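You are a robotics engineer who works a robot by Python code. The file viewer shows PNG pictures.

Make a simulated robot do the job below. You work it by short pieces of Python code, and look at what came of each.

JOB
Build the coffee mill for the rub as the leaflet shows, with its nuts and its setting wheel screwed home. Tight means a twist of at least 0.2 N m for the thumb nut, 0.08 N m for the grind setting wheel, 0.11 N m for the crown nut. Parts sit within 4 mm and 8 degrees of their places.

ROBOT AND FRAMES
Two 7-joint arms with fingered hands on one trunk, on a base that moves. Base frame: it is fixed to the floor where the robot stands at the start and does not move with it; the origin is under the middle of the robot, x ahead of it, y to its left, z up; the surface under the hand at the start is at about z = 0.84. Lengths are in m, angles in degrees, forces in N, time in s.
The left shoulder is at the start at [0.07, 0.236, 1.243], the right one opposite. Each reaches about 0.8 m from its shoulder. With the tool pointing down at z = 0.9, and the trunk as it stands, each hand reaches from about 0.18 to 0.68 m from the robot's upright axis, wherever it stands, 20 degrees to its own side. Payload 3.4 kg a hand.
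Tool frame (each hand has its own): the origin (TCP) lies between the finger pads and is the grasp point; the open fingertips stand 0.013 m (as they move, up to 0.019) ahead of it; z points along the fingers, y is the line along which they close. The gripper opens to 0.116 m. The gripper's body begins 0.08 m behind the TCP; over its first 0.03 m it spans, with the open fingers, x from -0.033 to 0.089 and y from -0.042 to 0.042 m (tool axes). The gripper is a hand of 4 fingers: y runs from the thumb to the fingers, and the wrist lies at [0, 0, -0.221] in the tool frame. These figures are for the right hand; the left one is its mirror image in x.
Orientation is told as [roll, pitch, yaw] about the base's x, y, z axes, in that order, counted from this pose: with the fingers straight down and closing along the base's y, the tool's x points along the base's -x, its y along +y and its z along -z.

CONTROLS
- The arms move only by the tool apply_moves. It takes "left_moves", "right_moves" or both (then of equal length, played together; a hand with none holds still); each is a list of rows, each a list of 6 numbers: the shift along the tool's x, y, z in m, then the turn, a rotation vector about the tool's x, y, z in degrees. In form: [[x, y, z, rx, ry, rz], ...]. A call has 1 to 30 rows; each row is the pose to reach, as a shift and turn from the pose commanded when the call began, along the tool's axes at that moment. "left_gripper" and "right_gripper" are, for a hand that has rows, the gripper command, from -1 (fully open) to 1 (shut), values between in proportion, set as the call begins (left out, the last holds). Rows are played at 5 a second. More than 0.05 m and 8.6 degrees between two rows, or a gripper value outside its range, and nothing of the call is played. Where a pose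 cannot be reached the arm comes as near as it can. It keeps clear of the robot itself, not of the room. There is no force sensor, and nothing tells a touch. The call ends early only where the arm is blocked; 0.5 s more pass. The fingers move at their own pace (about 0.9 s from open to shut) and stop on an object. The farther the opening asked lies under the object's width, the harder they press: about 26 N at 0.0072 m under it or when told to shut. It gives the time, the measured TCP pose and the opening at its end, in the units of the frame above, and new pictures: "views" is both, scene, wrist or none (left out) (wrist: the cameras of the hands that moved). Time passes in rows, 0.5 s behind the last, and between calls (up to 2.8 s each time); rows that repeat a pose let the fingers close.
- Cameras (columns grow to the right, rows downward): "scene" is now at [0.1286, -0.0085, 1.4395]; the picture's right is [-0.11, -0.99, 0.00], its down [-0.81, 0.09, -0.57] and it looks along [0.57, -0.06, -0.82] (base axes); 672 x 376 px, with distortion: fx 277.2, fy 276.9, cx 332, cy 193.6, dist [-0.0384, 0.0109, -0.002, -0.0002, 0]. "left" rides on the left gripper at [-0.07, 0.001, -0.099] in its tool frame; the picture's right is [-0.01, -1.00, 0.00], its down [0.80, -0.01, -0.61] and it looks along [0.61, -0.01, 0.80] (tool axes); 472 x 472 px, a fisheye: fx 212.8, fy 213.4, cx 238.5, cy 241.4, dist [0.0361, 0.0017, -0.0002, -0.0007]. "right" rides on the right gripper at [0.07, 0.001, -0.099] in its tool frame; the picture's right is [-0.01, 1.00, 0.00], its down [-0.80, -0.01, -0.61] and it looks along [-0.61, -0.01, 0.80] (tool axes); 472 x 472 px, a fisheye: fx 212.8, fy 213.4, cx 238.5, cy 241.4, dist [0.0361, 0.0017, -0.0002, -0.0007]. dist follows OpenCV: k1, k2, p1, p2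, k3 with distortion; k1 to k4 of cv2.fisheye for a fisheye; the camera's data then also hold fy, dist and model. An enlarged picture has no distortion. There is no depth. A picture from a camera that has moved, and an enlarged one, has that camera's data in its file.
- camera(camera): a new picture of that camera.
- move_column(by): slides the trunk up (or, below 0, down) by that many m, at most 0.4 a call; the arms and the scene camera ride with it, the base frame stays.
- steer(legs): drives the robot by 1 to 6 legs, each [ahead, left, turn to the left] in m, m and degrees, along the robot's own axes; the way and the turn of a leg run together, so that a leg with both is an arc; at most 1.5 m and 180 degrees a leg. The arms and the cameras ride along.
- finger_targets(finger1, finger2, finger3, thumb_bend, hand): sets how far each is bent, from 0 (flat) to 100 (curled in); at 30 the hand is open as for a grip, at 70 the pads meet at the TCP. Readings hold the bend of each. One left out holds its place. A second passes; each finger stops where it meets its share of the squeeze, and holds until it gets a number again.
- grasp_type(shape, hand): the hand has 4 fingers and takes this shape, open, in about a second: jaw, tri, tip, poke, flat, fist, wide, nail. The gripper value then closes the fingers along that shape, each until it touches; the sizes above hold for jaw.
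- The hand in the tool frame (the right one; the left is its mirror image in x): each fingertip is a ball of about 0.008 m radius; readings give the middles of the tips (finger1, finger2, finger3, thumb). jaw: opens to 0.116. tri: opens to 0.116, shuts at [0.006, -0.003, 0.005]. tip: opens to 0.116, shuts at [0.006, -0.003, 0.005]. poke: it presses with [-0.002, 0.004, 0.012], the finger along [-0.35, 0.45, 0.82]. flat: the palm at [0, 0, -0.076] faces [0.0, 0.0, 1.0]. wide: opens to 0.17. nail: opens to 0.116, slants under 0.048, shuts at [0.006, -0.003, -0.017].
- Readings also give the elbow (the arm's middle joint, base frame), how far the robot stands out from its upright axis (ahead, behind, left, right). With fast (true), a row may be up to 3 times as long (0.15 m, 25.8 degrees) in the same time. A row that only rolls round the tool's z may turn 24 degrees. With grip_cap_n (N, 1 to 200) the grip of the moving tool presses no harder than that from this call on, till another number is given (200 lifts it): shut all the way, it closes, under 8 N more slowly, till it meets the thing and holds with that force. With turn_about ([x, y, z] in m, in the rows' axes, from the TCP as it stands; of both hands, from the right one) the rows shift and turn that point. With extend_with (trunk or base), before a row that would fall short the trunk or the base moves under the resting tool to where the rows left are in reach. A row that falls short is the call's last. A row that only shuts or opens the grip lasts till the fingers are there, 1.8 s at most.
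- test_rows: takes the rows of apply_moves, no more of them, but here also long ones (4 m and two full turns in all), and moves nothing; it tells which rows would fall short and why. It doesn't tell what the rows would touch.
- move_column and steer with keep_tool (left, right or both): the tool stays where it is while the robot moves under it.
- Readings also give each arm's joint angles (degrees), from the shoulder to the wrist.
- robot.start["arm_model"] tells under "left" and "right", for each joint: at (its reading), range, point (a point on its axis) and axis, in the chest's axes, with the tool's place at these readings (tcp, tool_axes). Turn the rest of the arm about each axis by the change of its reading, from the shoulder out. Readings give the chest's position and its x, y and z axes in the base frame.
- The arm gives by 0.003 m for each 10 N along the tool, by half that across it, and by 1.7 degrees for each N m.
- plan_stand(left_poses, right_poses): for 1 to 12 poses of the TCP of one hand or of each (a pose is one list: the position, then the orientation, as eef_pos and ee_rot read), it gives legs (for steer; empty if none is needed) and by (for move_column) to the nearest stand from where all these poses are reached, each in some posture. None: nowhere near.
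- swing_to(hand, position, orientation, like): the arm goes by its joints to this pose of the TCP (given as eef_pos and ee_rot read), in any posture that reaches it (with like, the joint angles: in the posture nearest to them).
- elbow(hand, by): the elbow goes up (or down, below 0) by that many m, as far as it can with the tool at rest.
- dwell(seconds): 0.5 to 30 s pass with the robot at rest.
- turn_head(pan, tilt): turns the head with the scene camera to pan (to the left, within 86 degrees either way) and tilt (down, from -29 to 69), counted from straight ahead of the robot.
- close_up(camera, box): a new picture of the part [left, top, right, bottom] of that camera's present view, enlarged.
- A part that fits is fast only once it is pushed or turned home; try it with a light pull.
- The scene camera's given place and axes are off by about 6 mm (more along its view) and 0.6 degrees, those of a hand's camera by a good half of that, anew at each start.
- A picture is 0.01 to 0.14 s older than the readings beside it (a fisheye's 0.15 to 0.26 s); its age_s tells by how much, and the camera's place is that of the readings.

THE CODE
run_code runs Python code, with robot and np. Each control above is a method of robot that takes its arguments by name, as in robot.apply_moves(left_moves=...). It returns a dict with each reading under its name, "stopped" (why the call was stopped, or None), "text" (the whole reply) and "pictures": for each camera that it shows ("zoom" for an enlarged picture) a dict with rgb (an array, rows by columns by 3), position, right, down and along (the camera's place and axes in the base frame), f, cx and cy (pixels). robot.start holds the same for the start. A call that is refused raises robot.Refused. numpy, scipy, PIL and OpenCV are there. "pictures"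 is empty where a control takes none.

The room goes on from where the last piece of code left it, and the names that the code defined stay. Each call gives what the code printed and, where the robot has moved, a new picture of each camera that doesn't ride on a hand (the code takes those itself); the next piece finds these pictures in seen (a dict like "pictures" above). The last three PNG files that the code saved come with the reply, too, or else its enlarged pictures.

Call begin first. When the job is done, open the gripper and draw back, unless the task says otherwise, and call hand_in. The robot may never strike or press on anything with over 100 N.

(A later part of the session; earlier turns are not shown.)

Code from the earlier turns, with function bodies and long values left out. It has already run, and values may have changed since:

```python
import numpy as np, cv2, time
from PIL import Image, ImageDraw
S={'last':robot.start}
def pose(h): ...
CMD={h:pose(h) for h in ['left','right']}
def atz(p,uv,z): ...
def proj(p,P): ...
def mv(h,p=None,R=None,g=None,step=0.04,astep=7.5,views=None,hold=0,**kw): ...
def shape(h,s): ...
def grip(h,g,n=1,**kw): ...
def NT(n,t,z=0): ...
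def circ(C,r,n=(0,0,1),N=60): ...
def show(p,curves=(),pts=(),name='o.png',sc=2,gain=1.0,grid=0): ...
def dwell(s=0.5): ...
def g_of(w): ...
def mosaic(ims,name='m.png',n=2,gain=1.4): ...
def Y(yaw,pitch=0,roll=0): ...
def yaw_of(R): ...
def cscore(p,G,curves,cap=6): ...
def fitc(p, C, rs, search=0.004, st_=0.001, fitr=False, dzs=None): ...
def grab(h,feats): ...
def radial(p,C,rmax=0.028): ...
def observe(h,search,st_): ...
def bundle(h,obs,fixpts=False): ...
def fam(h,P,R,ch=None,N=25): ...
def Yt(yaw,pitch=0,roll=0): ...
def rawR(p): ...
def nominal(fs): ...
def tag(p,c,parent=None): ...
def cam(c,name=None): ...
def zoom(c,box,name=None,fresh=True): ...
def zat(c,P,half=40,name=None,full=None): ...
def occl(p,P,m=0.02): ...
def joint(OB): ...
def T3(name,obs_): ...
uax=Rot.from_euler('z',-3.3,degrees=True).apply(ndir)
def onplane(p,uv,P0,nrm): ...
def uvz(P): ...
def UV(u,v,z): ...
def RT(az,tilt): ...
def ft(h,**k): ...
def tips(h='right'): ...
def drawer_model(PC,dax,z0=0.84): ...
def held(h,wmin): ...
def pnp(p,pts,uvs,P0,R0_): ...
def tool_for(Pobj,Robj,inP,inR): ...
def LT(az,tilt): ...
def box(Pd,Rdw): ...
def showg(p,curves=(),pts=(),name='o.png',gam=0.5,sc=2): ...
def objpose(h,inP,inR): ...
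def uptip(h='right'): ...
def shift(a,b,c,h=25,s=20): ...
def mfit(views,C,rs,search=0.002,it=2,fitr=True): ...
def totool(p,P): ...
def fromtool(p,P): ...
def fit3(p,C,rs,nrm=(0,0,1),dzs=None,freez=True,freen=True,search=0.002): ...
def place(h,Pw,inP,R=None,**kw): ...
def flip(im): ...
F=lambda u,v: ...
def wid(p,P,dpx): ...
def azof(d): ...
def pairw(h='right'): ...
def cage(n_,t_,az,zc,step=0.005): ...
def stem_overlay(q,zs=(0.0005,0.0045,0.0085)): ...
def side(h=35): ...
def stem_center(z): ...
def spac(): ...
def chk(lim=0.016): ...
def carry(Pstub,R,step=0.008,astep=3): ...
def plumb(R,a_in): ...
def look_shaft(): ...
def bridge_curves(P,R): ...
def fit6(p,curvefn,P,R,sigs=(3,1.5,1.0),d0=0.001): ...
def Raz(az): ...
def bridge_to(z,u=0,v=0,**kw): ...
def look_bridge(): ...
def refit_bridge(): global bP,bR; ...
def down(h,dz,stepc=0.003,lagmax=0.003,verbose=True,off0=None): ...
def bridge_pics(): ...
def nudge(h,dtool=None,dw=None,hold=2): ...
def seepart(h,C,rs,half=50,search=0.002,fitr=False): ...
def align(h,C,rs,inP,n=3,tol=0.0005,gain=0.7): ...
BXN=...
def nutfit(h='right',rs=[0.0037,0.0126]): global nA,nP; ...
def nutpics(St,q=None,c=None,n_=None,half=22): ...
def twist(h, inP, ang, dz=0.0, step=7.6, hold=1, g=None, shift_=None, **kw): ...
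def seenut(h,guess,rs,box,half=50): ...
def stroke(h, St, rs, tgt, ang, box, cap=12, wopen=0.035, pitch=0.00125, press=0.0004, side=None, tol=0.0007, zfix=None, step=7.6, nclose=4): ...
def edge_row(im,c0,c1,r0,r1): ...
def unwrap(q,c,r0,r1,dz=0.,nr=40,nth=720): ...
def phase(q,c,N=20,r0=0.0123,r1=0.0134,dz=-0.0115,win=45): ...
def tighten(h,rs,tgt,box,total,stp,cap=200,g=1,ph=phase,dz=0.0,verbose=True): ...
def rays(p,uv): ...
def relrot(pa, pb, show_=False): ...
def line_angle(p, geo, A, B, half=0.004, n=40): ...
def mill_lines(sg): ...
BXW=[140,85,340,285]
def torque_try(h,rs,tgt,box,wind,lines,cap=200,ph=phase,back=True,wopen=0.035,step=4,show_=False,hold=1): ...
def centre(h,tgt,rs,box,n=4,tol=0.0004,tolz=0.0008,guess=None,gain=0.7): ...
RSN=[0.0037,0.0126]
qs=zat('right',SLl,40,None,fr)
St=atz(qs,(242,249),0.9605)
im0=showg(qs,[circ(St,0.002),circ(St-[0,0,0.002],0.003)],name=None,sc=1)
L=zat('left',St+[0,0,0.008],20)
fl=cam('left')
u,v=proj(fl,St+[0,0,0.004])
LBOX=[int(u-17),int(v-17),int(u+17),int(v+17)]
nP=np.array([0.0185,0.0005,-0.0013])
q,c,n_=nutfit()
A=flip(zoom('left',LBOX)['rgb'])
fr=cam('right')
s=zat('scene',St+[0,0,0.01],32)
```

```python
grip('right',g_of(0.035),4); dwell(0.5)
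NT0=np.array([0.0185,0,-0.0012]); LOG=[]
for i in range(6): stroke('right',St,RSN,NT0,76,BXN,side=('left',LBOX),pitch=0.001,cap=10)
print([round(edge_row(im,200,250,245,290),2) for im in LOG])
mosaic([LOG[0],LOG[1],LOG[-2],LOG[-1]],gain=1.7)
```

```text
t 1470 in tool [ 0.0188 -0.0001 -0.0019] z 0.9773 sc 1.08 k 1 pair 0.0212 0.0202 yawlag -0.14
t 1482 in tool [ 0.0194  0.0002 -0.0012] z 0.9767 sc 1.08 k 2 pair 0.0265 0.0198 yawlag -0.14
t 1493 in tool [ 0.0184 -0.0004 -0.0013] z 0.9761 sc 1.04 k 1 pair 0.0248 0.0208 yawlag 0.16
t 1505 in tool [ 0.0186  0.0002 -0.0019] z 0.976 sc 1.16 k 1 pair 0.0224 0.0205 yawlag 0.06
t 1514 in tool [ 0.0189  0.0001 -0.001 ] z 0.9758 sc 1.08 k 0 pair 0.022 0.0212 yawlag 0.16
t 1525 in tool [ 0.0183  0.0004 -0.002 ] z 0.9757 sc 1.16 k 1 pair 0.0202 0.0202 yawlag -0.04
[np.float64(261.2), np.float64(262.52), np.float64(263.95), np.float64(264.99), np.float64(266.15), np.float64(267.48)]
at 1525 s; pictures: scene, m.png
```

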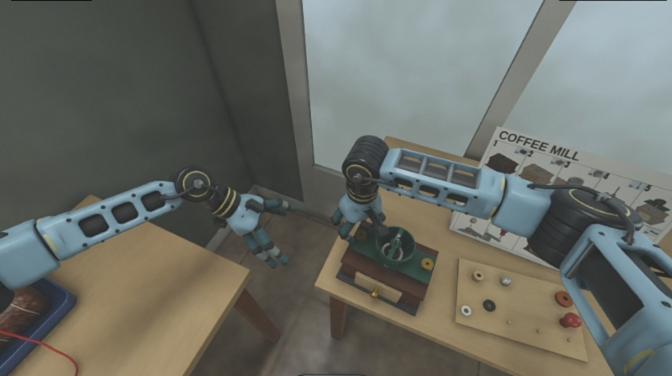

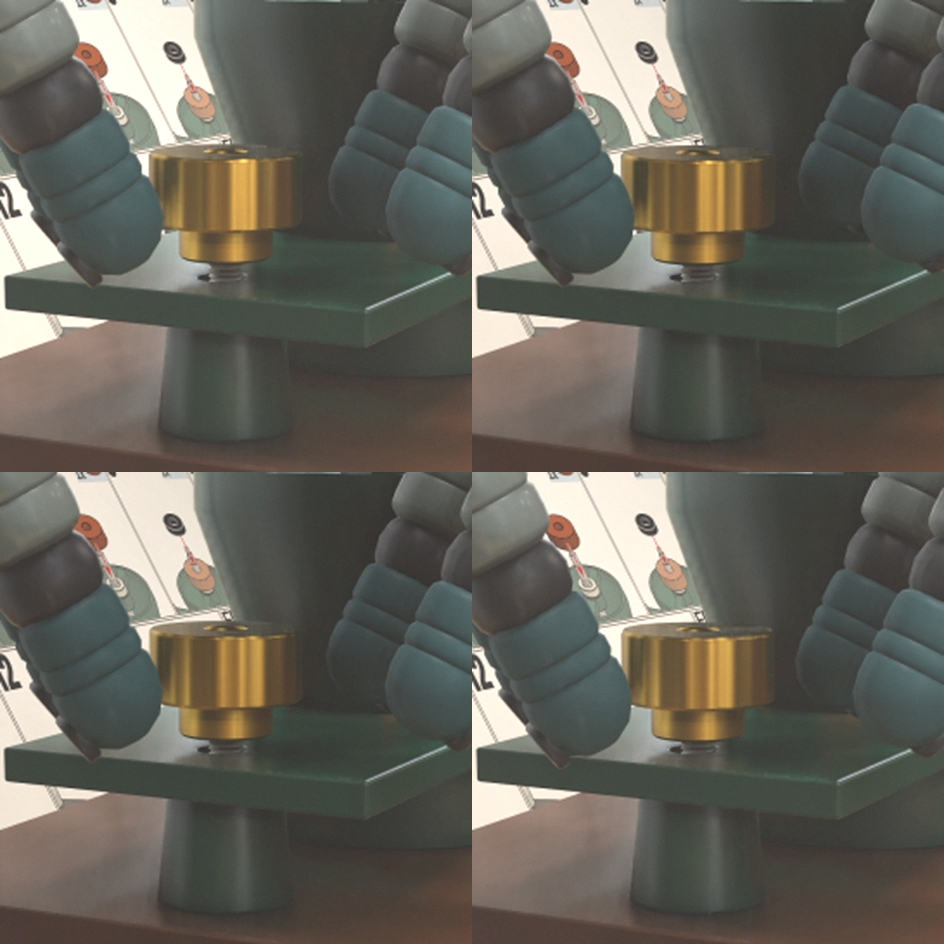

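```python
for i in range(17):
    stroke('right',St,RSN,NT0,76,BXN,side=('left',LBOX),pitch=0.001,cap=10)
    e=[edge_row(im,200,250,258,300) for im in LOG[-2:]]; print(np.round(e,2))
    if e[1]-e[0]<0.5: break
mosaic(LOG[-4:],gain=1.7)
```

```text
t 1534 in tool [ 0.0189  0.0003 -0.0015] z 0.9752 sc 1.1 k 0 pair 0.025 0.02 yawlag 0.06
[267.48 268.75]
t 1546 in tool [ 0.0182 -0.0002 -0.0009] z 0.9758 sc 1.08 k 1 pair 0.021 0.0197 yawlag -0.24
[268.75 269.61]
t 1558 in tool [ 0.0178  0.0003 -0.0011] z 0.9754 sc 1.04 k 2 pair 0.0207 0.0206 yawlag 0.06
[269.61 271.02]
t 1569 in tool [ 0.0182  0.0004 -0.0006] z 0.9749 sc 1.12 k 1 pair 0.0202 0.0202 yawlag 0.06
[271.02 272.04]
t 1579 in tool [ 0.0186 -0.0005 -0.0007] z 0.9752 sc 1.08 k 0 pair 0.0201 0.0201 yawlag 0.06
[272.04 273.27]
t 1589 in tool [ 0.0188  0.0006 -0.0016] z 0.975 sc 1.09 k 0 pair 0.0214 0.0203 yawlag -0.04
[273.27 274.47]
t 1598 in tool [ 0.0182  0.0005 -0.0006] z 0.9747 sc 1.17 k 0 pair 0.0222 0.0197 yawlag -0.04
[274.47 275.85]
t 1610 in tool [ 0.0184  0.0001 -0.0011] z 0.9736 sc 1.11 k 1 pair 0.0209 0.0206 yawlag 0.06
[275.85 276.8 ]
t 1619 in tool [ 0.0191  0.0004 -0.0013] z 0.9738 sc 1.18 k 0 pair 0.0217 0.0204 yawlag 0.06
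[276.8  277.88]
t 1630 in tool [ 0.0184 -0.0004 -0.0015] z 0.9731 sc 1.17 k 1 pair 0.0222 0.0204 yawlag -0.04
[277.88 279.23]
t 1640 in tool [ 0.018  -0.0005 -0.0014] z 0.973 sc 1.08 k 0 pair 0.0226 0.0199 yawlag 0.06
[279.23 280.55]
t 1650 in tool [ 0.0187  0.0002 -0.0022] z 0.9737 sc 1.11 k 0 pair 0.021 0.0211 yawlag -0.14
[280.55 281.65]
t 1661 in tool [ 0.018  -0.0001 -0.0017] z 0.9729 sc 1.13 k 1 pair 0.0207 0.0197 yawlag 0.26
[281.65 283.2 ]
t 1672 in tool [ 0.0181  0.0004 -0.0015] z 0.9747 sc 1.09 k 1 pair 0.0218 0.0212 yawlag 0.26
[283.2  283.63]
at 1672 s; pictures: scene, m.png
```

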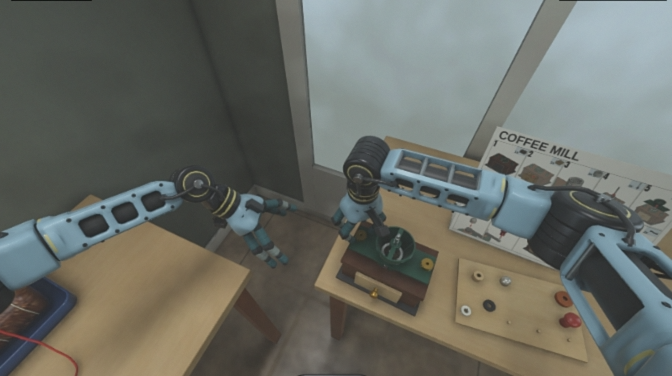

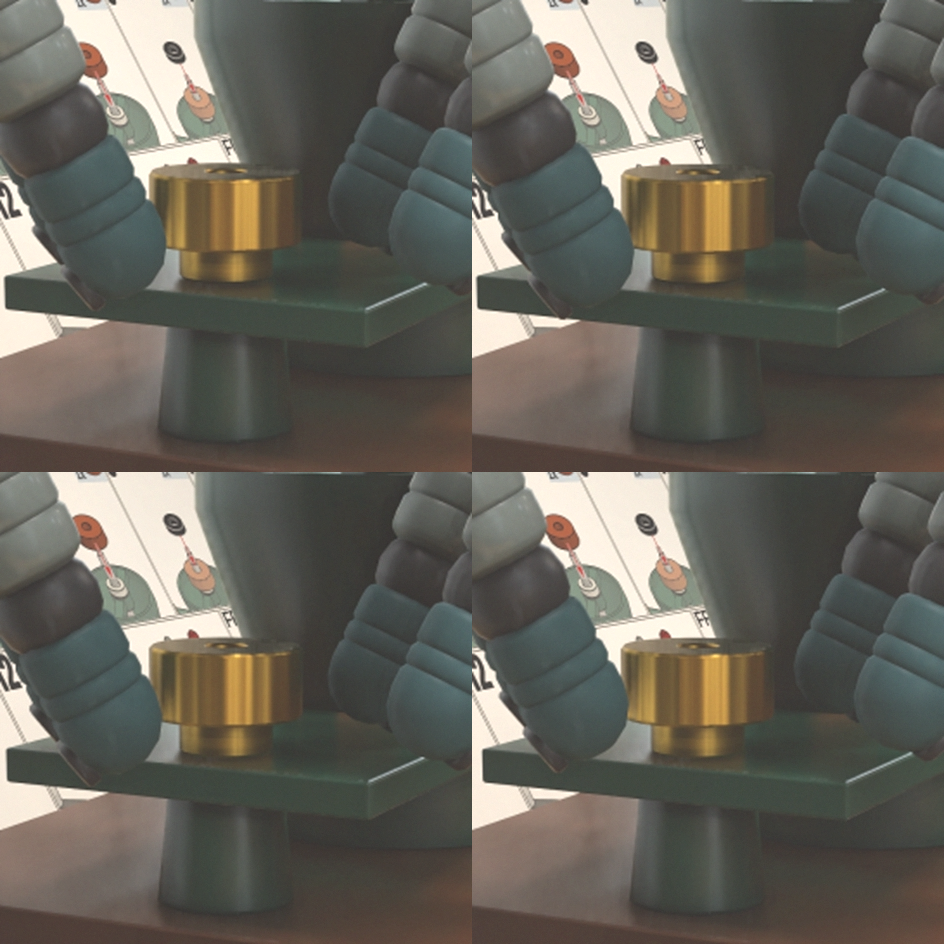

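```python
twist('right',NT0,52,0,hold=2); dwell(0.6)
for x_,wnd in ((0.018,24),(0.018,24),(0.0178,24),(0.018,24)):
    torque_try('right',RSN,np.array([x_,0,-0.0012]),BXN,wnd,mill_lines(1),show_=True,step=6,hold=0)
L=zoom('left',LBOX); print(edge_row(flip(L['rgb']),200,250,258,300))
```

```text
wind 24 phase 1.6->9.8->10.8 lag 0.16/-0.04 pair 0.0186 tipx 0.0191 0.0180 in [-0.0011  0.0013  0.0001] release [-0.31  0.45  0.25  0.29] 0.171
wind 24 phase 10.8->1.7->4.1 lag 0.36/0.16 pair 0.0180 tipx 0.0190 0.0182 in [ 0.0024 -0.0002  0.    ] release [0.91 1.72 1.7  1.82] 1.537
wind 24 phase 5.7->5.6->6.3 lag 0.26/-0.14 pair 0.0179 tipx 0.0188 0.0185 in [-0.0009  0.0003 -0.0012] release [0.09 0.64 0.37 0.44] 0.386
wind 24 phase 7.5->4.3->5.0 lag 0.56/0.06 pair 0.0193 tipx 0.0194 0.0183 in [ 0.0003 -0.0002 -0.0005] release [-0.91  0.25  0.61  0.52] 0.117
276.76956311124013
at 1715 s; pictures: scene, m.png
```

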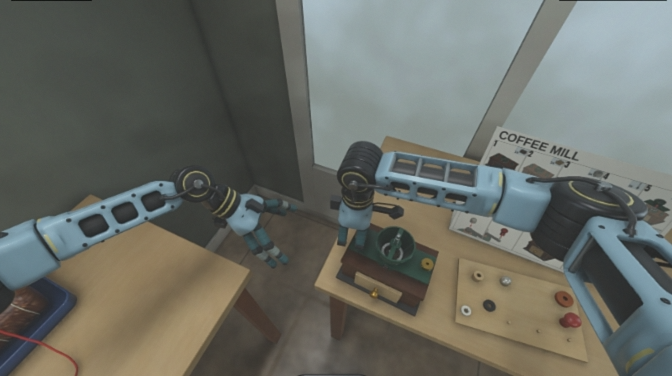

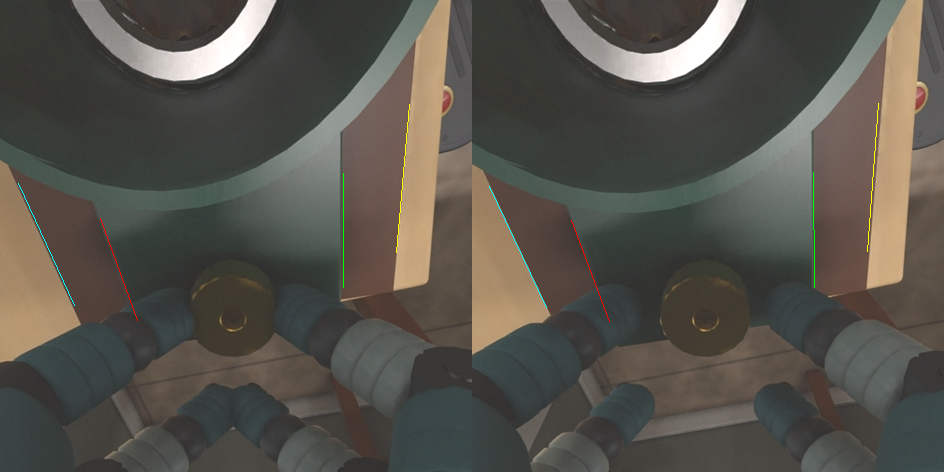

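```python
q,c,out=tighten('right',RSN,np.array([0.018,0,-0.0012]),BXN,24,4)
grip('right',g_of(0.035),4); dwell(0.6)
q,c,it,sc=seenut('right',NT0,RSN,BXN); print(it,phase(q,c))
twist('right',NT0,46,0,hold=2); dwell(0.6)
A=flip(zoom('left',LBOX)['rgb']); print(edge_row(A,200,250,258,300))
mosaic([LOG[-1],A],gain=1.7)
```

```text
start [ 0.0179  0.0004 -0.0012] phase [6.339 0.005]
0 lag -0.04 phase 5.9 0.004 in [ 0.0168  0.0004 -0.0018] pair 0.0188 J7 81.8
4 lag -0.04 phase 6.4 0.004 in [ 0.018   0.0005 -0.0017] pair 0.0201 J7 85.6
8 lag 0.16 phase 5.6 0.004 in [ 0.0176  0.0003 -0.0016] pair 0.0182 J7 89.1
12 lag 0.26 phase 5.0 0.003 in [ 0.0178  0.0005 -0.0016] pair 0.0182 J7 92.6
16 lag 0.56 phase 3.3 0.003 in [ 0.0181  0.0004 -0.0017] pair 0.0182 J7 95.9
20 lag 0.36 phase 3.2 0.003 in [ 0.0186  0.0004 -0.0018] pair 0.0182 J7 99.6
24 lag 0.26 phase 1.8 0.004 in [ 0.0185  0.0004 -0.0016] pair 0.0182 J7 103.3
[ 0.0187  0.0008 -0.0017] (np.float64(2.870923053010009), np.float64(0.003679193575577583))
283.8973350753101
at 1729 s; pictures: scene, m.png
```

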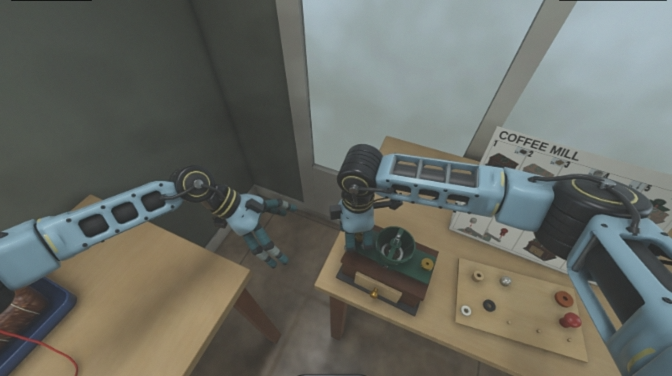

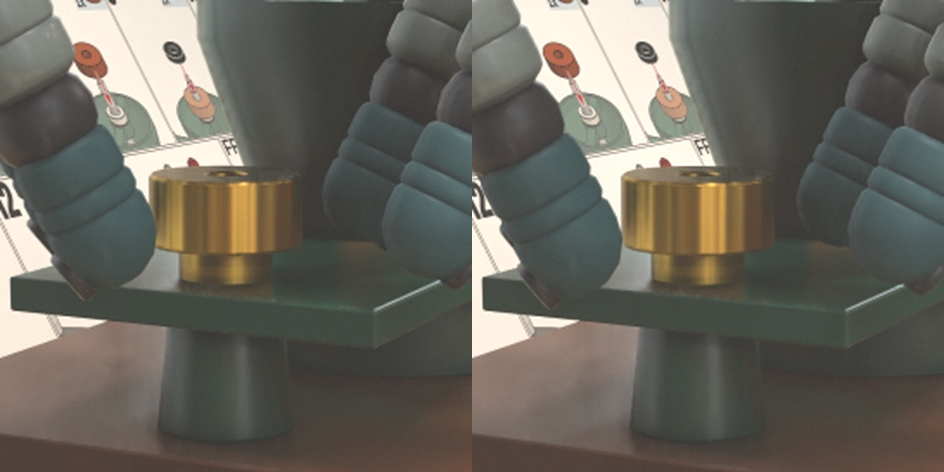

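```python
twist('right',NT0,-14,0,hold=2); dwell(0.6)
for x_,wnd in ((0.018,32),(0.0178,32),(0.018,20)):
    torque_try('right',RSN,np.array([x_,0,-0.0012]),BXN,wnd,mill_lines(1),show_=True,step=6,hold=0)
```

```text
wind 32 phase 4.3->12.9->14.0 lag 0.66/0.06 pair 0.0178 tipx 0.0191 0.0172 in [ 0.0027 -0.0002  0.0002] release [-0.2   1.12  0.77  1.09] 0.695
wind 32 phase 13.4->15.1->17.4 lag 0.36/0.26 pair 0.0186 tipx 0.0187 0.0180 in [ 0.0004  0.0005 -0.0002] release [1.73 1.08 1.26 1.45] 1.378
wind 20 phase 0.1->16.9->17.0 lag 0.26/0.06 pair 0.0181 tipx 0.0192 0.0174 in [-0.0002  0.     -0.0004] release [-0.61  1.09  1.23  1.24] 0.738
at 1757 s; pictures: scene, m.png
```

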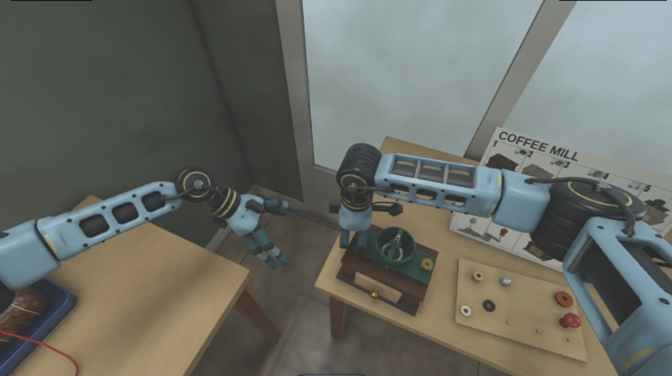

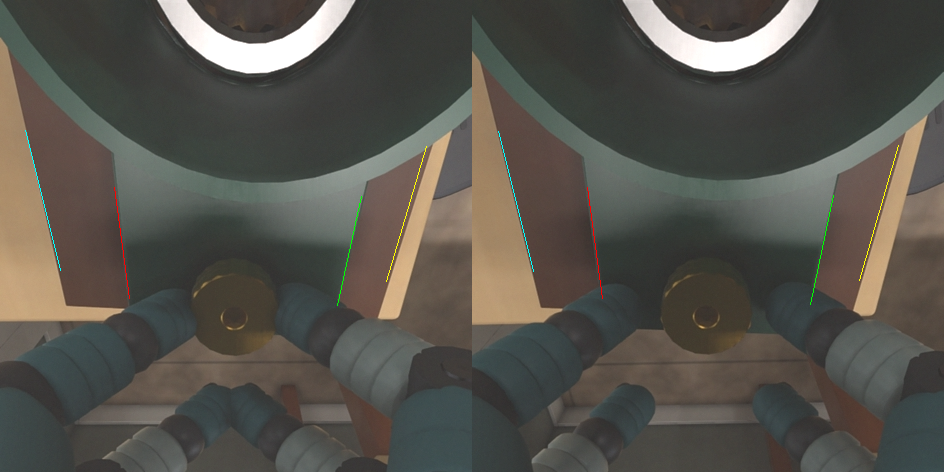

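```python
def torque2(h,rs,tgt,box,wind,lines,g=1,cap=200,ph=phase,wopen=0.035,show_=True,bxw=None):
    bxw=BXW if bxw is None else bxw
    q,c,it=centre(h,tgt,rs,box,n=2,tol=0.0005,tolz=0.001)
    p0=ph(q,c)[0]
    if g is not None: grip(h,g,6,grip_cap_n=cap)
    twist(h,tgt,-wind,0,step=5,hold=1); dwell(1.0)
    lagy=yaw_of(pose(h)[1])-yaw_of(CMD[h][1]); pa=zoom(h,bxw); q,c,it1,sc=seenut(h,it,rs,box); p1=ph(q,c)[0]; w=pairw(h)
    grip(h,g_of(wopen),4); dwell(1.0); pb=zoom(h,bxw); q,c,it2,sc=seenut(h,it,rs,box); p2=ph(q,c)[0]; lag2=yaw_of(pose(h)[1])-yaw_of(CMD[h][1])
    da=np.array([line_angle(pb,pa,*l)[0]-line_angle(pa,pa,*l)[0] for l in lines])
    print(f'g {g} wind {wind} phase {p0:.1f}->{p1:.1f}->{p2:.1f} lag {lagy:.2f}/{lag2:.2f} pair {w:.4f} in',np.round(it1-it2,4),'release',np.round(da,2))
    if show_: mosaic([show(pa,[np.array(l) for l in lines],name=None,sc=1),show(pb,[np.array(l) for l in lines],name=None,sc=1)])
    twist(h,tgt,wind,0,hold=2); dwell(0.5)
LN=mill_lines(1)[1:]+[(NT(0.363,0.32,0.84),NT(0.363,0.44,0.84))]
tg=np.array([0.018,0,-0.0012])
torque2('right',RSN,tg,BXN,20,LN,g=None)
torque2('right',RSN,tg,BXN,10,LN)
torque2('right',RSN,tg,BXN,20,LN)
torque2('right',RSN,tg,BXN,20,LN)
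```

```text
in tool [ 0.0185  0.001  -0.0016] 1.19
  in tool [ 0.0183  0.0011 -0.0012] 1.25
  in tool [ 0.0179  0.0003 -0.0008] 1.2
g None wind 20 phase 17.6->17.0->17.3 lag -0.14/-0.14 pair 0.0354 in [-0.  0. -0.] release [-0.24 -0.02 -0.01  0.01]
  in tool [ 0.0173  0.0004 -0.0005] 1.24
  in tool [ 0.0181 -0.0006 -0.0012] 1.21
  in tool [ 0.018  -0.0006 -0.0012] 1.24
g 1 wind 10 phase 17.7->17.1->17.9 lag -0.04/-0.14 pair 0.0186 in [-0.0005  0.0002 -0.0004] release [3.21 0.1  0.11 0.04]
  in tool [ 0.0184  0.0008 -0.0013] 1.23
  in tool [ 0.0175 -0.0009 -0.0015] 1.24
  in tool [ 0.0181  0.0002 -0.0016] 1.26
g 1 wind 20 phase 17.0->17.0->17.0 lag 0.46/0.06 pair 0.0187 in [ 0.0004  0.0009 -0.0006] release [0.33 0.39 0.54 0.22]
  in tool [ 0.0179 -0.0014 -0.0005] 1.24
  in tool [ 0.0173 -0.0011 -0.0007] 1.27
  in tool [ 0.0182  0.001  -0.0012] 1.22
g 1 wind 20 phase 17.3->17.2->17.1 lag 0.56/0.26 pair 0.0176 in [ 0.0002 -0.0006  0.0002] release [0.08 0.3  0.33 0.04]
at 1800 s; pictures: scene, m.png
```

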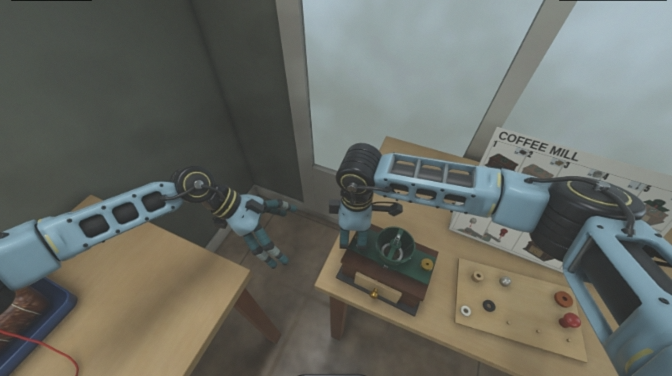

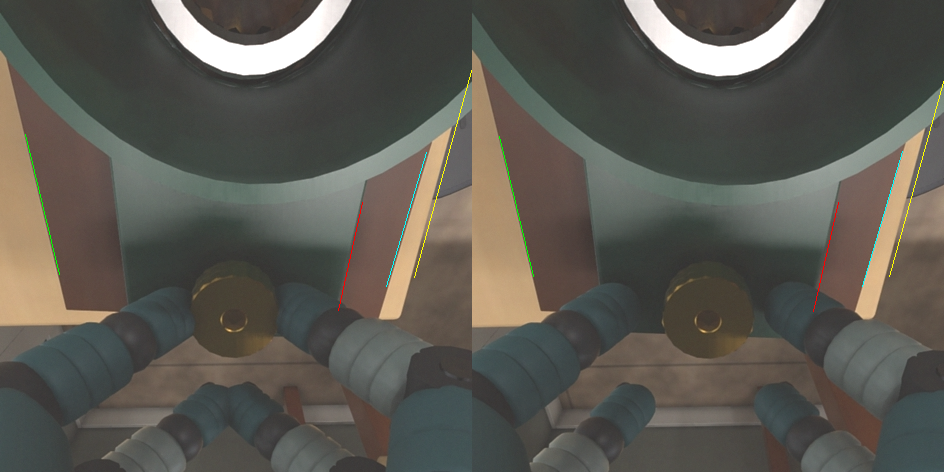

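```python
def pinch_info(tagn):
    dwell(0.6); q=zoom('right',BXN); t=np.array(S['last']['right_fingertips'])
    print(tagn,'pair',round(pairw(),4),'second',round(t[1,1]-t[2,1],4),S['last']['right_bend'],t[[0,3]].tolist()); return q['rgb']
ims=[]
q,c,it=centre('right',tg,RSN,BXN,n=2,tol=0.0005,tolz=0.001)
grip('right',1,6,grip_cap_n=200); ims.append(pinch_info('jaw'))
grip('right',g_of(0.035),4)
r=ft('right',finger1=100,thumb_bend=100); dwell(1.0); ims.append(pinch_info('pair only')); print(r['text'][:300])
grip('right',g_of(0.035),4); dwell(0.5)
mosaic(ims,gain=1.8)
```

```text
in tool [ 0.019   0.0007 -0.0019] 1.21
  in tool [ 0.0177  0.0009 -0.0014] 1.22
  in tool [ 0.0173  0.0001 -0.0009] 1.23
jaw pair 0.0184 second 0.01 [64.0, 72.0, 72.0, 61.0] [[0.019, 0.0162, 0.0043], [0.0188, -0.0182, 0.0024]]
pair only pair 0.0193 second 0.0511 [60.0, 58.0, 58.0, 64.0] [[0.0193, 0.0219, 0.0045], [0.0177, -0.0134, 0.0024]]
t: 1808.9
left_eef_pos: [0.5761, 0.3776, 0.9778]
left_ee_rot: [0.1, 40.0, 89.2]
left_grip_width: 0.1156
left_shape: jaw
left_bend: [30.0, 30.0, 30.0, 31.0]
left_fingertips: [[-0.0185, 0.0659, 0.0052], [0.0179, 0.0662, 0.0061], [0.0198, -0.0664, 0.0053], [-0.0175, -0.0661, 0.0047]]
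left_joint angles:
at 1812 s; pictures: scene, m.png
```

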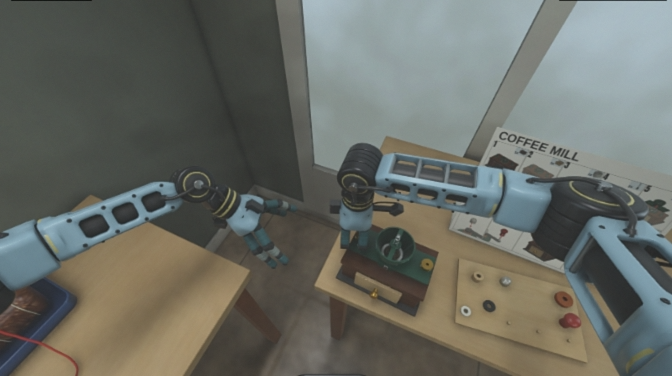

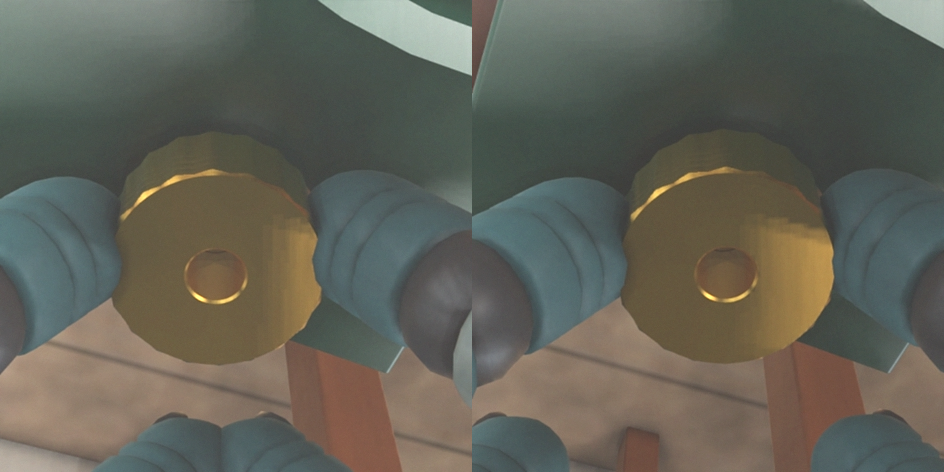

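```python
twist('right',NT0,87-yaw_of(CMD['right'][1]),0,hold=1)
ims=[]
for sh in ('tip','tri'):
    p_keep=CMD['right'][0].copy()
    mv('right',p_keep+[0,0,0.035],step=0.02); shape('right',sh); grip('right',g_of(0.035),5); dwell(0.5); tips('right')
    t=np.array(S['last']['right_fingertips'])
    if abs(t[0,1]-0.026)>0.004 or abs(t[3,1]+0.026)>0.004: print('odd'); break
    mv('right',p_keep,step=0.012); dwell(0.6)
    q,c,it=centre('right',tg,RSN,BXN,n=2,tol=0.0005,tolz=0.001)
    grip('right',1,8,grip_cap_n=200); ims.append(pinch_info(sh)); ims.append(cam('right')['rgb']); tips('right')
    grip('right',g_of(0.035),4); dwell(0.5)
mosaic(ims,gain=1.8)
```

```text
right w 0.0345 [58.0, 58.0, 58.0, 58.0] [[0.0192, 0.0248, 0.0049], [-0.0188, 0.0249, 0.0049], [-0.019, -0.0259, 0.0049], [0.0189, -0.0251, 0.0048]]
  in tool [ 0.0186 -0.0015 -0.0024] 1.26
  in tool [ 0.0177  0.0003 -0.0014] 1.22
tip pair 0.0177 second 0.0094 [63.0, 72.0, 71.0, 63.0] [[0.0188, 0.0174, 0.0037], [0.0187, -0.0163, 0.0033]]
right w 0.0154 [63.0, 72.0, 71.0, 63.0] [[0.0188, 0.0174, 0.0037], [-0.0195, 0.0038, 0.0029], [-0.0194, -0.0056, 0.0034], [0.0187, -0.0163, 0.0033]]
right w 0.035 [58.0, 58.0, 58.0, 58.0] [[0.0193, 0.0251, 0.0045], [-0.0191, 0.0248, 0.0046], [-0.0192, -0.0252, 0.0037], [0.0191, -0.025, 0.0053]]
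  in tool [ 0.0156 -0.0008 -0.0008] 1.22
  in tool [ 0.0188  0.0001 -0.002 ] 1.22
  in tool [ 0.019   0.0012 -0.0014] 1.21
tri pair 0.0189 second 0.0094 [63.0, 72.0, 71.0, 63.0] [[0.0186, 0.0188, 0.0049], [0.019, -0.0161, 0.0033]]
right w 0.0137 [63.0, 72.0, 71.0, 63.0] [[0.0186, 0.0188, 0.0049], [-0.0182, 0.004, 0.0034], [-0.019, -0.0054, 0.0033], [0.019, -0.0161, 0.0033]]
at 1841 s; pictures: scene, m.png
```

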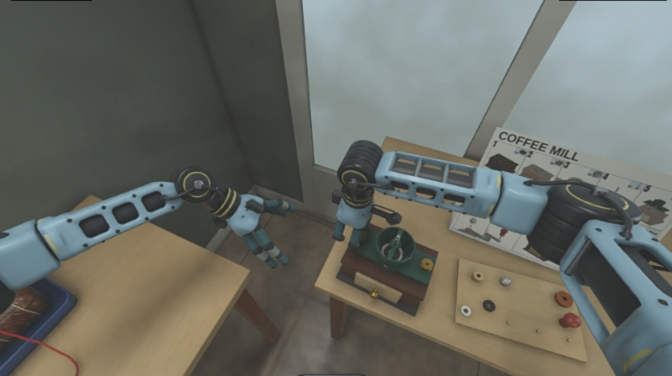

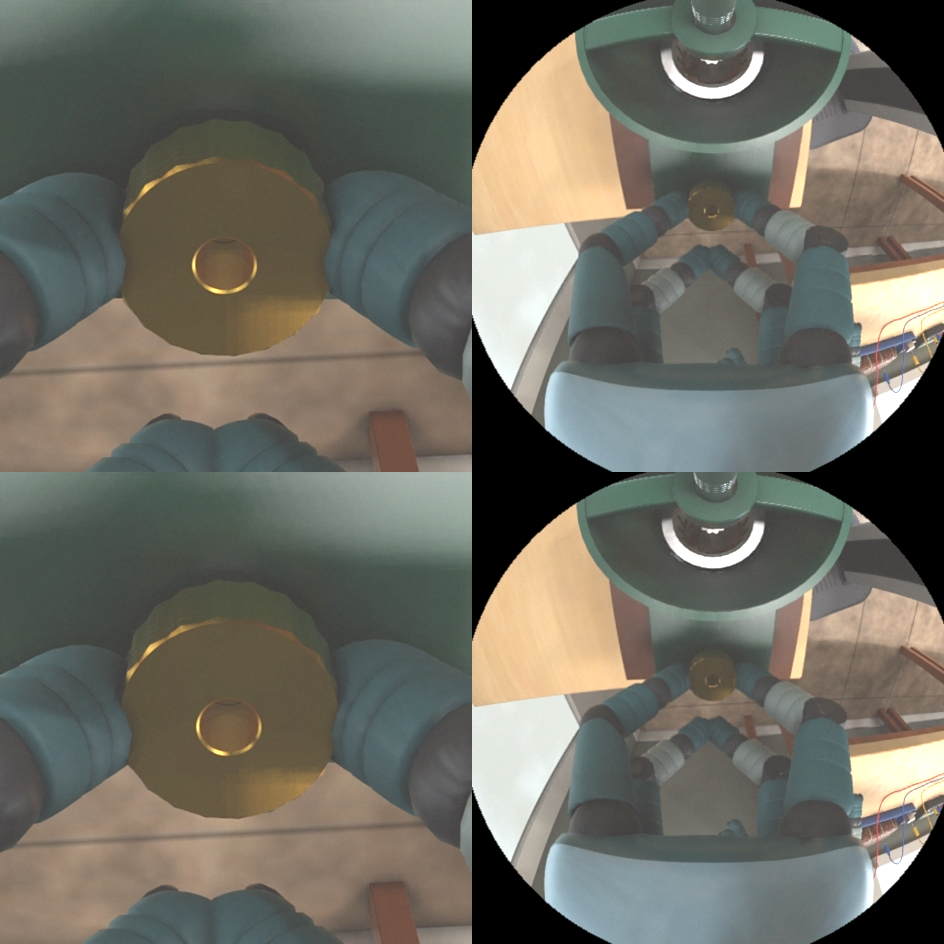

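```python
p_keep=CMD['right'][0].copy()
mv('right',p_keep+[0,0,0.035],step=0.02); shape('right','jaw'); grip('right',g_of(0.035),5); mv('right',p_keep,step=0.012); dwell(0.6)
q,c,it=centre('right',tg,RSN,BXN,n=3,tol=0.0005,tolz=0.001)
BXF=[168,135,308,275]
def pinfo(tagn):
    dwell(0.6); q=zoom('right',BXF); t=np.array(S['last']['right_fingertips'])
    q2,c,it,sc=seenut('right',tg,RSN,BXN)
    print(tagn,'pair',round(pairw(),4),S['last']['right_bend'],t[[0,3]].tolist(),'nut',np.round(it,4),'cmd-meas',np.round(CMD['right'][1].T@(CMD['right'][0]-pose('right')[0]),4)); return q['rgb']
ims=[]
ft('right',finger1=100,thumb_bend=100); ims.append(pinfo('closed'))
nudge('right',[0,0.003,0],hold=4); ims.append(pinfo('+3'))
nudge('right',[0,-0.006,0],hold=4); ims.append(pinfo('-3'))
nudge('right',[0,0.003,0],hold=4); ims.append(pinfo('0'))
mosaic(ims,gain=1.8)
```

```text
in tool [ 0.0198  0.0017 -0.002 ] 1.25
  in tool [ 0.0187  0.0006 -0.0012] 1.28
  in tool [ 0.0171  0.0005 -0.0007] 1.25
  in tool [ 0.0178  0.0003 -0.0013] 1.27
closed pair 0.0199 [60.0, 58.0, 58.0, 65.0] [[0.0187, 0.0231, 0.0056], [0.019, -0.0128, 0.0031]] nut [ 0.018   0.005  -0.0023] cmd-meas [ 0.0034  0.0046 -0.0024]
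pos err right [ 0.0057 -0.0001 -0.0021] {"right joints allow a turn about the tool's z of": [80.0, -270.0]}
+3 pair 0.0202 [61.0, 58.0, 58.0, 65.0] [[0.0197, 0.0222, 0.0044], [0.0195, -0.014, 0.0026]] nut [ 0.018   0.0037 -0.0022] cmd-meas [ 0.0022  0.0053 -0.0021]
-3 pair 0.0189 [59.0, 58.0, 58.0, 65.0] [[0.0194, 0.0228, 0.0056], [0.0189, -0.0121, 0.0027]] nut [ 0.0156 -0.001  -0.0001] cmd-meas [ 0.0021  0.0023 -0.0019]
0 pair 0.0189 [59.0, 58.0, 58.0, 65.0] [[0.0194, 0.0228, 0.0056], [0.0189, -0.0121, 0.0027]] nut [ 0.0175 -0.0015 -0.0001] cmd-meas [ 0.002   0.0049 -0.002 ]
at 1861 s; pictures: scene, m.png
```

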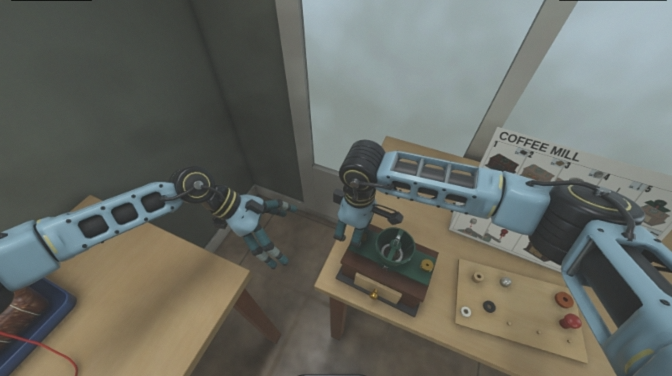

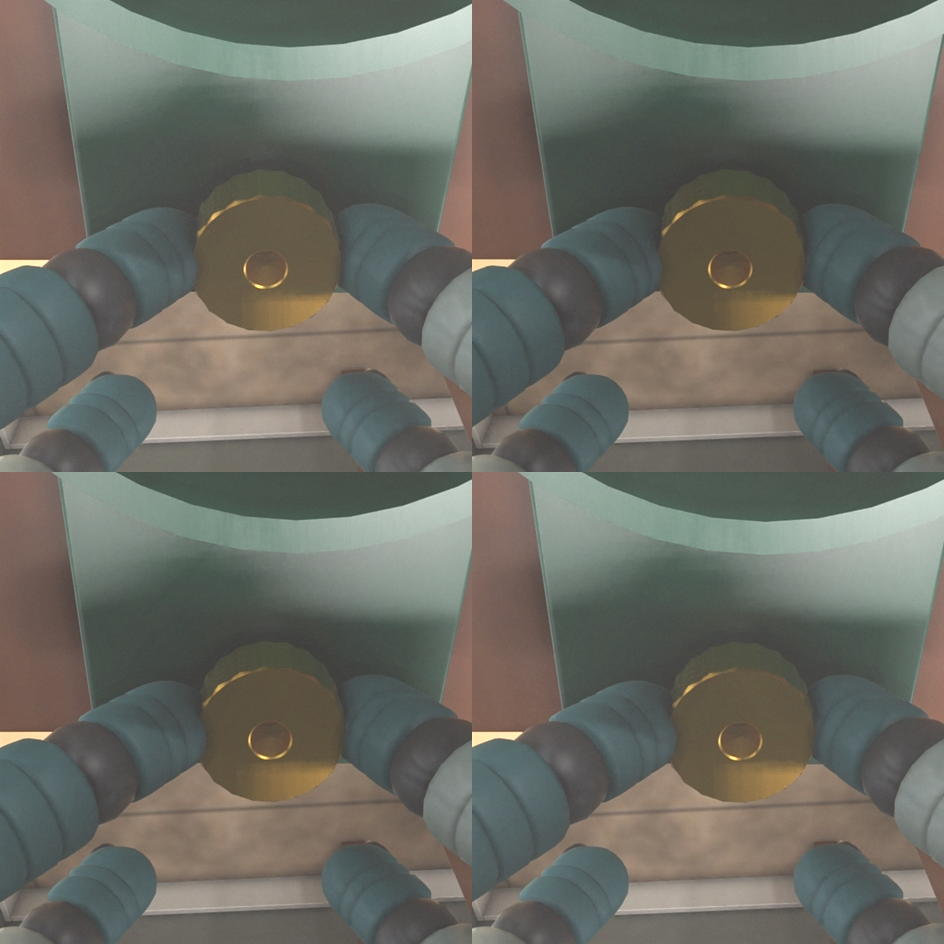

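```python
grip('right',g_of(0.035),4); dwell(0.5)
def sweep(h,rs,tgt,box,total,stp,lines,g=1,cap=200,ph=phase,wopen=0.035,keep=0.5,back=True,bxw=None,verbose=True):
    bxw=BXW if bxw is None else bxw
    q,c,it=centre(h,tgt,rs,box,n=3,tol=0.0005,tolz=0.001); p00=CMD[h]
    if g is not None: grip(h,g,6,grip_cap_n=cap)
    out=[]; sh_=np.zeros(3)
    for k in range(int(round(total/stp))+1):
        if k: twist(h,tgt,-stp,0,hold=2,shift_=sh_)
        else: dwell(0.5)
        lagy=yaw_of(pose(h)[1])-yaw_of(CMD[h][1]); pa=zoom(h,bxw); an=np.array([line_angle(pa,pa,*l)[0] for l in lines])
        q,c,it,sc=seenut(h,it,rs,box); p_=ph(q,c)[0]
        sh_=CMD[h][1]@np.array([(it-tgt)[0],0,0])*keep if g is not None else np.zeros(3)
        out.append(np.r_[k*stp,lagy,p_,pairw(h)*1000,it*1000,lagy-an])
    if g is not None: grip(h,g_of(wopen),4); dwell(0.6)
    q,c,it,sc=seenut(h,tgt,rs,box); print('end phase',round(ph(q,c)[0],1))
    if back: twist(h,tgt,total,0,hold=2); dwell(0.5)
    return np.array(out)
twist('right',NT0,107-yaw_of(CMD['right'][1]),0,hold=2); dwell(0.5)
LN=mill_lines(1)
np.set_printoptions(linewidth=160,precision=4,suppress=True)
B0=sweep('right',RSN,tg,BXN,39,3,LN,g=None)
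B1=sweep('right',RSN,tg,BXN,39,3,LN)
print(np.round(B0,2)); print(np.round(np.c_[B1[:,:7],B1[:,7:]-B0[:,7:]],2))
```

```text
in tool [ 0.0169  0.0016 -0.0002] 1.12
  in tool [ 0.0176  0.0014 -0.0012] 1.22
  in tool [ 0.0172  0.0002 -0.0008] 1.2
  in tool [ 0.0178  0.0012 -0.0012] 1.16
end phase 17.0
  in tool [ 0.0159  0.0011 -0.0008] 1.17
  in tool [ 0.0178  0.0004 -0.001 ] 1.19
end phase 15.4
[[ 0.    0.26 17.12 28.2  17.65  1.23 -1.16  2.59 -1.92  0.34  0.57]
 [ 3.    0.36 16.53 28.2  17.46  1.02 -1.48  1.41 -0.15  1.05  0.7 ]
 [ 6.    0.36 17.12 28.2  17.85  1.21 -1.55  1.54 -0.1   1.04  1.07]
 [ 9.    0.46 17.62 28.2  18.64  1.29 -1.15  1.38  0.68  0.63  0.67]
 [12.    0.46  0.01 27.6  18.84  1.37 -1.31  1.06  0.02  0.62  0.7 ]
 [15.    0.66 16.24 28.4  19.59  1.03 -0.91  1.18  0.94  1.4   1.37]
 [18.    0.46 17.57 29.6  19.95  0.55 -1.57  0.49  0.38  0.66  0.75]
 [21.    0.76 16.73 28.4  19.9   0.29 -1.25  1.07  1.23  1.44  1.5 ]
 [24.    0.46 17.12 28.4  20.62  0.83 -1.35  0.01  0.65  0.66  0.78]
 [27.    0.76 16.5  28.4  21.13  1.08 -1.59  0.7   1.    1.47  1.61]
 [30.    0.36 16.68 29.2  20.9   1.29 -1.12  0.05  0.76  0.82  0.88]
 [33.    0.66 16.37 29.   21.11  0.95 -1.22 -0.03  0.5   0.83  1.  ]
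 [36.    0.86 16.15 29.   21.47  0.87 -0.83  0.43  0.33  1.45  1.57]
 [39.    0.46 16.38 29.   19.81  1.12 -0.35 -1.66 -0.58  0.63  0.74]]
[[ 0.   -0.14 17.81 18.8  21.97 -3.2  -0.96 -0.58  3.2  -0.45 -0.56]
 [ 3.    0.36 17.54 18.8  22.   -3.05 -1.16  1.17  2.22 -0.43  0.01]
 [ 6.    0.46 17.43 18.4  21.52 -2.98 -1.15  1.53  0.53 -0.08 -0.01]
 [ 9.    0.46 16.95 18.4  20.68 -3.22 -1.2  -0.04 -0.83 -0.03  0.05]
 [12.    0.86 16.48 18.4  20.31 -3.19 -1.12 -0.03  0.75  0.38  0.35]
 [15.    0.56 17.23 18.3  17.27 -3.12 -1.1  -0.51 -0.71 -0.76 -0.6 ]
 [18.    0.46 16.93 18.3  16.64 -3.07 -0.76 -0.5   0.38 -0.15 -0.17]
 [21.    0.66 16.8  18.3  16.53 -2.95 -0.74 -0.86 -0.15 -0.7  -0.67]
 [24.   -0.24 17.94 16.7  13.15 -3.2  -1.21 -0.15 -0.29 -0.69 -0.64]
 [27.    0.36 17.22 16.5  13.53 -2.93 -1.5   0.16 -0.45 -1.05 -1.05]
 [30.   -0.04 16.5  16.4  13.75 -2.96 -1.41 -0.06 -0.24 -0.71 -0.58]
 [33.    0.26 16.19 18.2  13.92 -2.93 -1.18  0.43  0.34 -0.38 -0.38]
 [36.    0.26 15.57 17.9  14.02 -2.92 -1.3   0.47 -1.04 -0.69 -0.68]
 [39.    0.66 15.21 17.4  14.35 -2.67 -1.46  2.88  1.04  1.18  1.13]]
at 1907 s; pictures: scene, 3105_zoom.png, 3107_zoom.png, 3111_zoom.png
```

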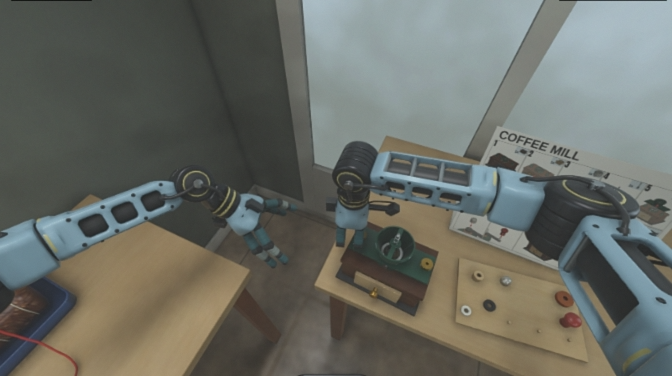

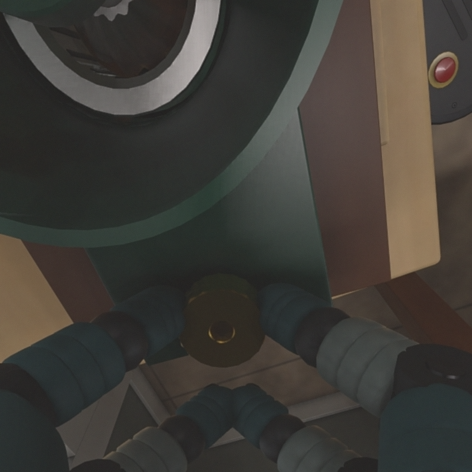

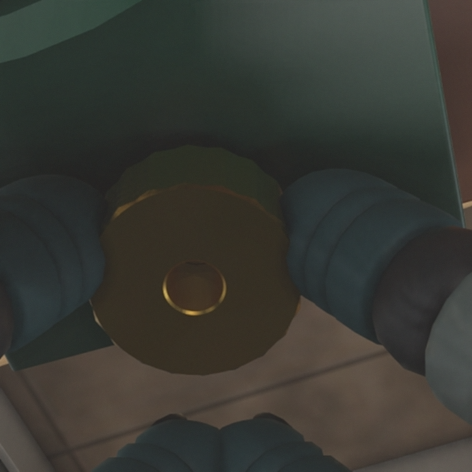

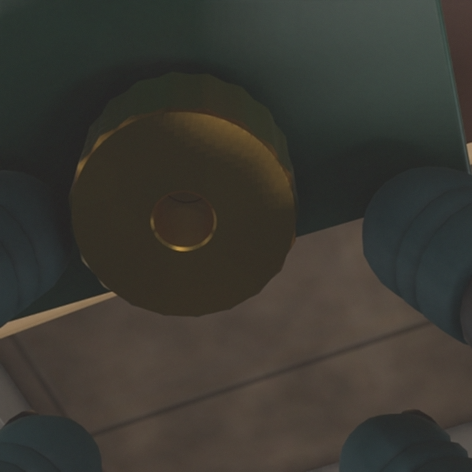

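```python
twist('right',NT0,100-yaw_of(CMD['right'][1]),0,hold=1)
mv('right',CMD['right'][0]+[0,0,0.035],step=0.02); shape('right','jaw'); grip('right',g_of(0.035),5); dwell(0.6); tips('right')
q=zoom('right',BXN); q=zat('right',St+[0,0,0.0125],45); c,n_,sc=fit3(q,St+[0,0,0.0125],RSN,freen=False); print(uvz(c),sc,phase(q,c)); NL=np.r_[c[:2],0.973]
print(place('right',NL+[0,0,0.014],np.array([0.0185,0,0.004]),Y(100),step=0.01))
grip('right',g_of(0.008),5); dwell(0.6); tips('right')
lag=down('right',0.007,0.0023,0.004); dwell(0.5)
A=flip(zoom('left',LBOX)['rgb']); q=zoom('right',BXN); tips('right')
mosaic([A,q['rgb']],gain=1.8)
```

```text
right w 0.0345 [58.0, 58.0, 58.0, 58.0] [[0.0188, 0.025, 0.0045], [-0.0181, 0.0246, 0.0049], [-0.019, -0.0245, 0.0041], [0.0189, -0.0251, 0.0037]]
[0.001  0.0791 0.9729] 1.0990394586668097 (np.float64(17.376476803798013), np.float64(0.0028296656168350716))
[-0.0003 -0.001   0.0023]
right w 0.0096 [67.0, 68.0, 68.0, 67.0] [[0.0196, 0.0114, 0.0045], [-0.019, 0.0115, 0.0046], [-0.0188, -0.0123, 0.0046], [0.0195, -0.0124, 0.004]]
 z 0.9897 lag -1.3; z 0.9880 lag -0.7; z 0.9870 lag 0.6; z 0.9875 lag 1.2;
right w 0.0092 [67.0, 68.0, 68.0, 67.0] [[0.0196, 0.0114, 0.0045], [-0.019, 0.0115, 0.0046], [-0.0188, -0.0123, 0.0046], [0.0178, -0.0119, 0.0038]]
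at 1922 s; pictures: scene, m.png
```

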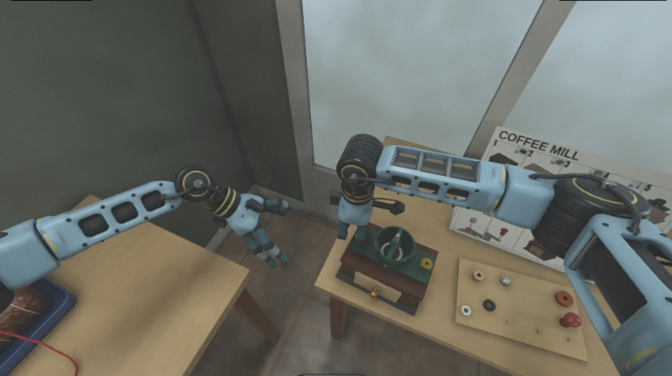

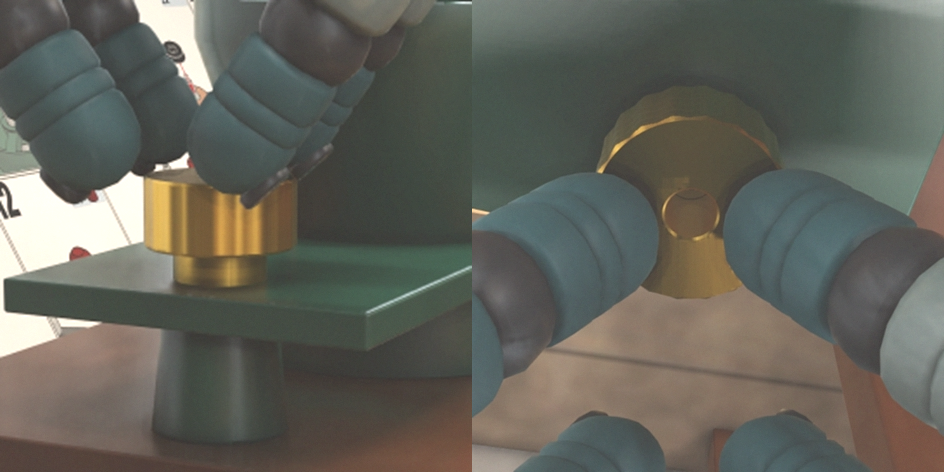

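```python
mv('right',CMD['right'][0]+[0,0,0.006],hold=1); grip('right',g_of(0.015),4); dwell(0.6); tips('right')
q=zat('right',NL,45); c,n_,sc=fit3(q,NL,RSN,freen=False,freez=False); it=totool(q,c); print(it,sc); ph0=phase(q,c); print(ph0)
nudge('right',[it[0]-0.0188,it[1],0])
z0=pose('right')[0][2]; off0=CMD['right'][0][2]-z0
lag=down('right',0.02,0.003,0.007,off0=off0); dwell(0.5)
A=flip(zoom('left',LBOX)['rgb']); q=zoom('right',BXN); tips('right')
mosaic([A,q['rgb']],gain=1.8)
```

```text
right w 0.0166 [65.0, 65.0, 65.0, 64.0] [[0.0189, 0.016, 0.0042], [-0.0186, 0.0164, 0.0038], [-0.0188, -0.0163, 0.0038], [0.0183, -0.0158, 0.0043]]
[ 0.0176 -0.      0.0175] 0.9994551512582434
(np.float64(16.697892887203444), np.float64(0.0035209433765691412))
 z 0.9884 lag 0.3; z 0.9848 lag -0.3; z 0.9833 lag 1.2; z 0.9833 lag 4.2; z 0.9823 lag 6.2;pos err right [-0.0003  0.0035  0.0072] {"right joints allow a turn about the tool's z of": [120.0, -250.0]}
 z 0.9820 lag 8.9;
right w 0.0159 [67.0, 70.0, 70.0, 65.0] [[0.0186, 0.0128, 0.003], [-0.0198, 0.009, 0.0022], [-0.0183, -0.0095, 0.002], [0.0174, -0.0121, 0.0028]]
at 1934 s; pictures: scene, m.png
```

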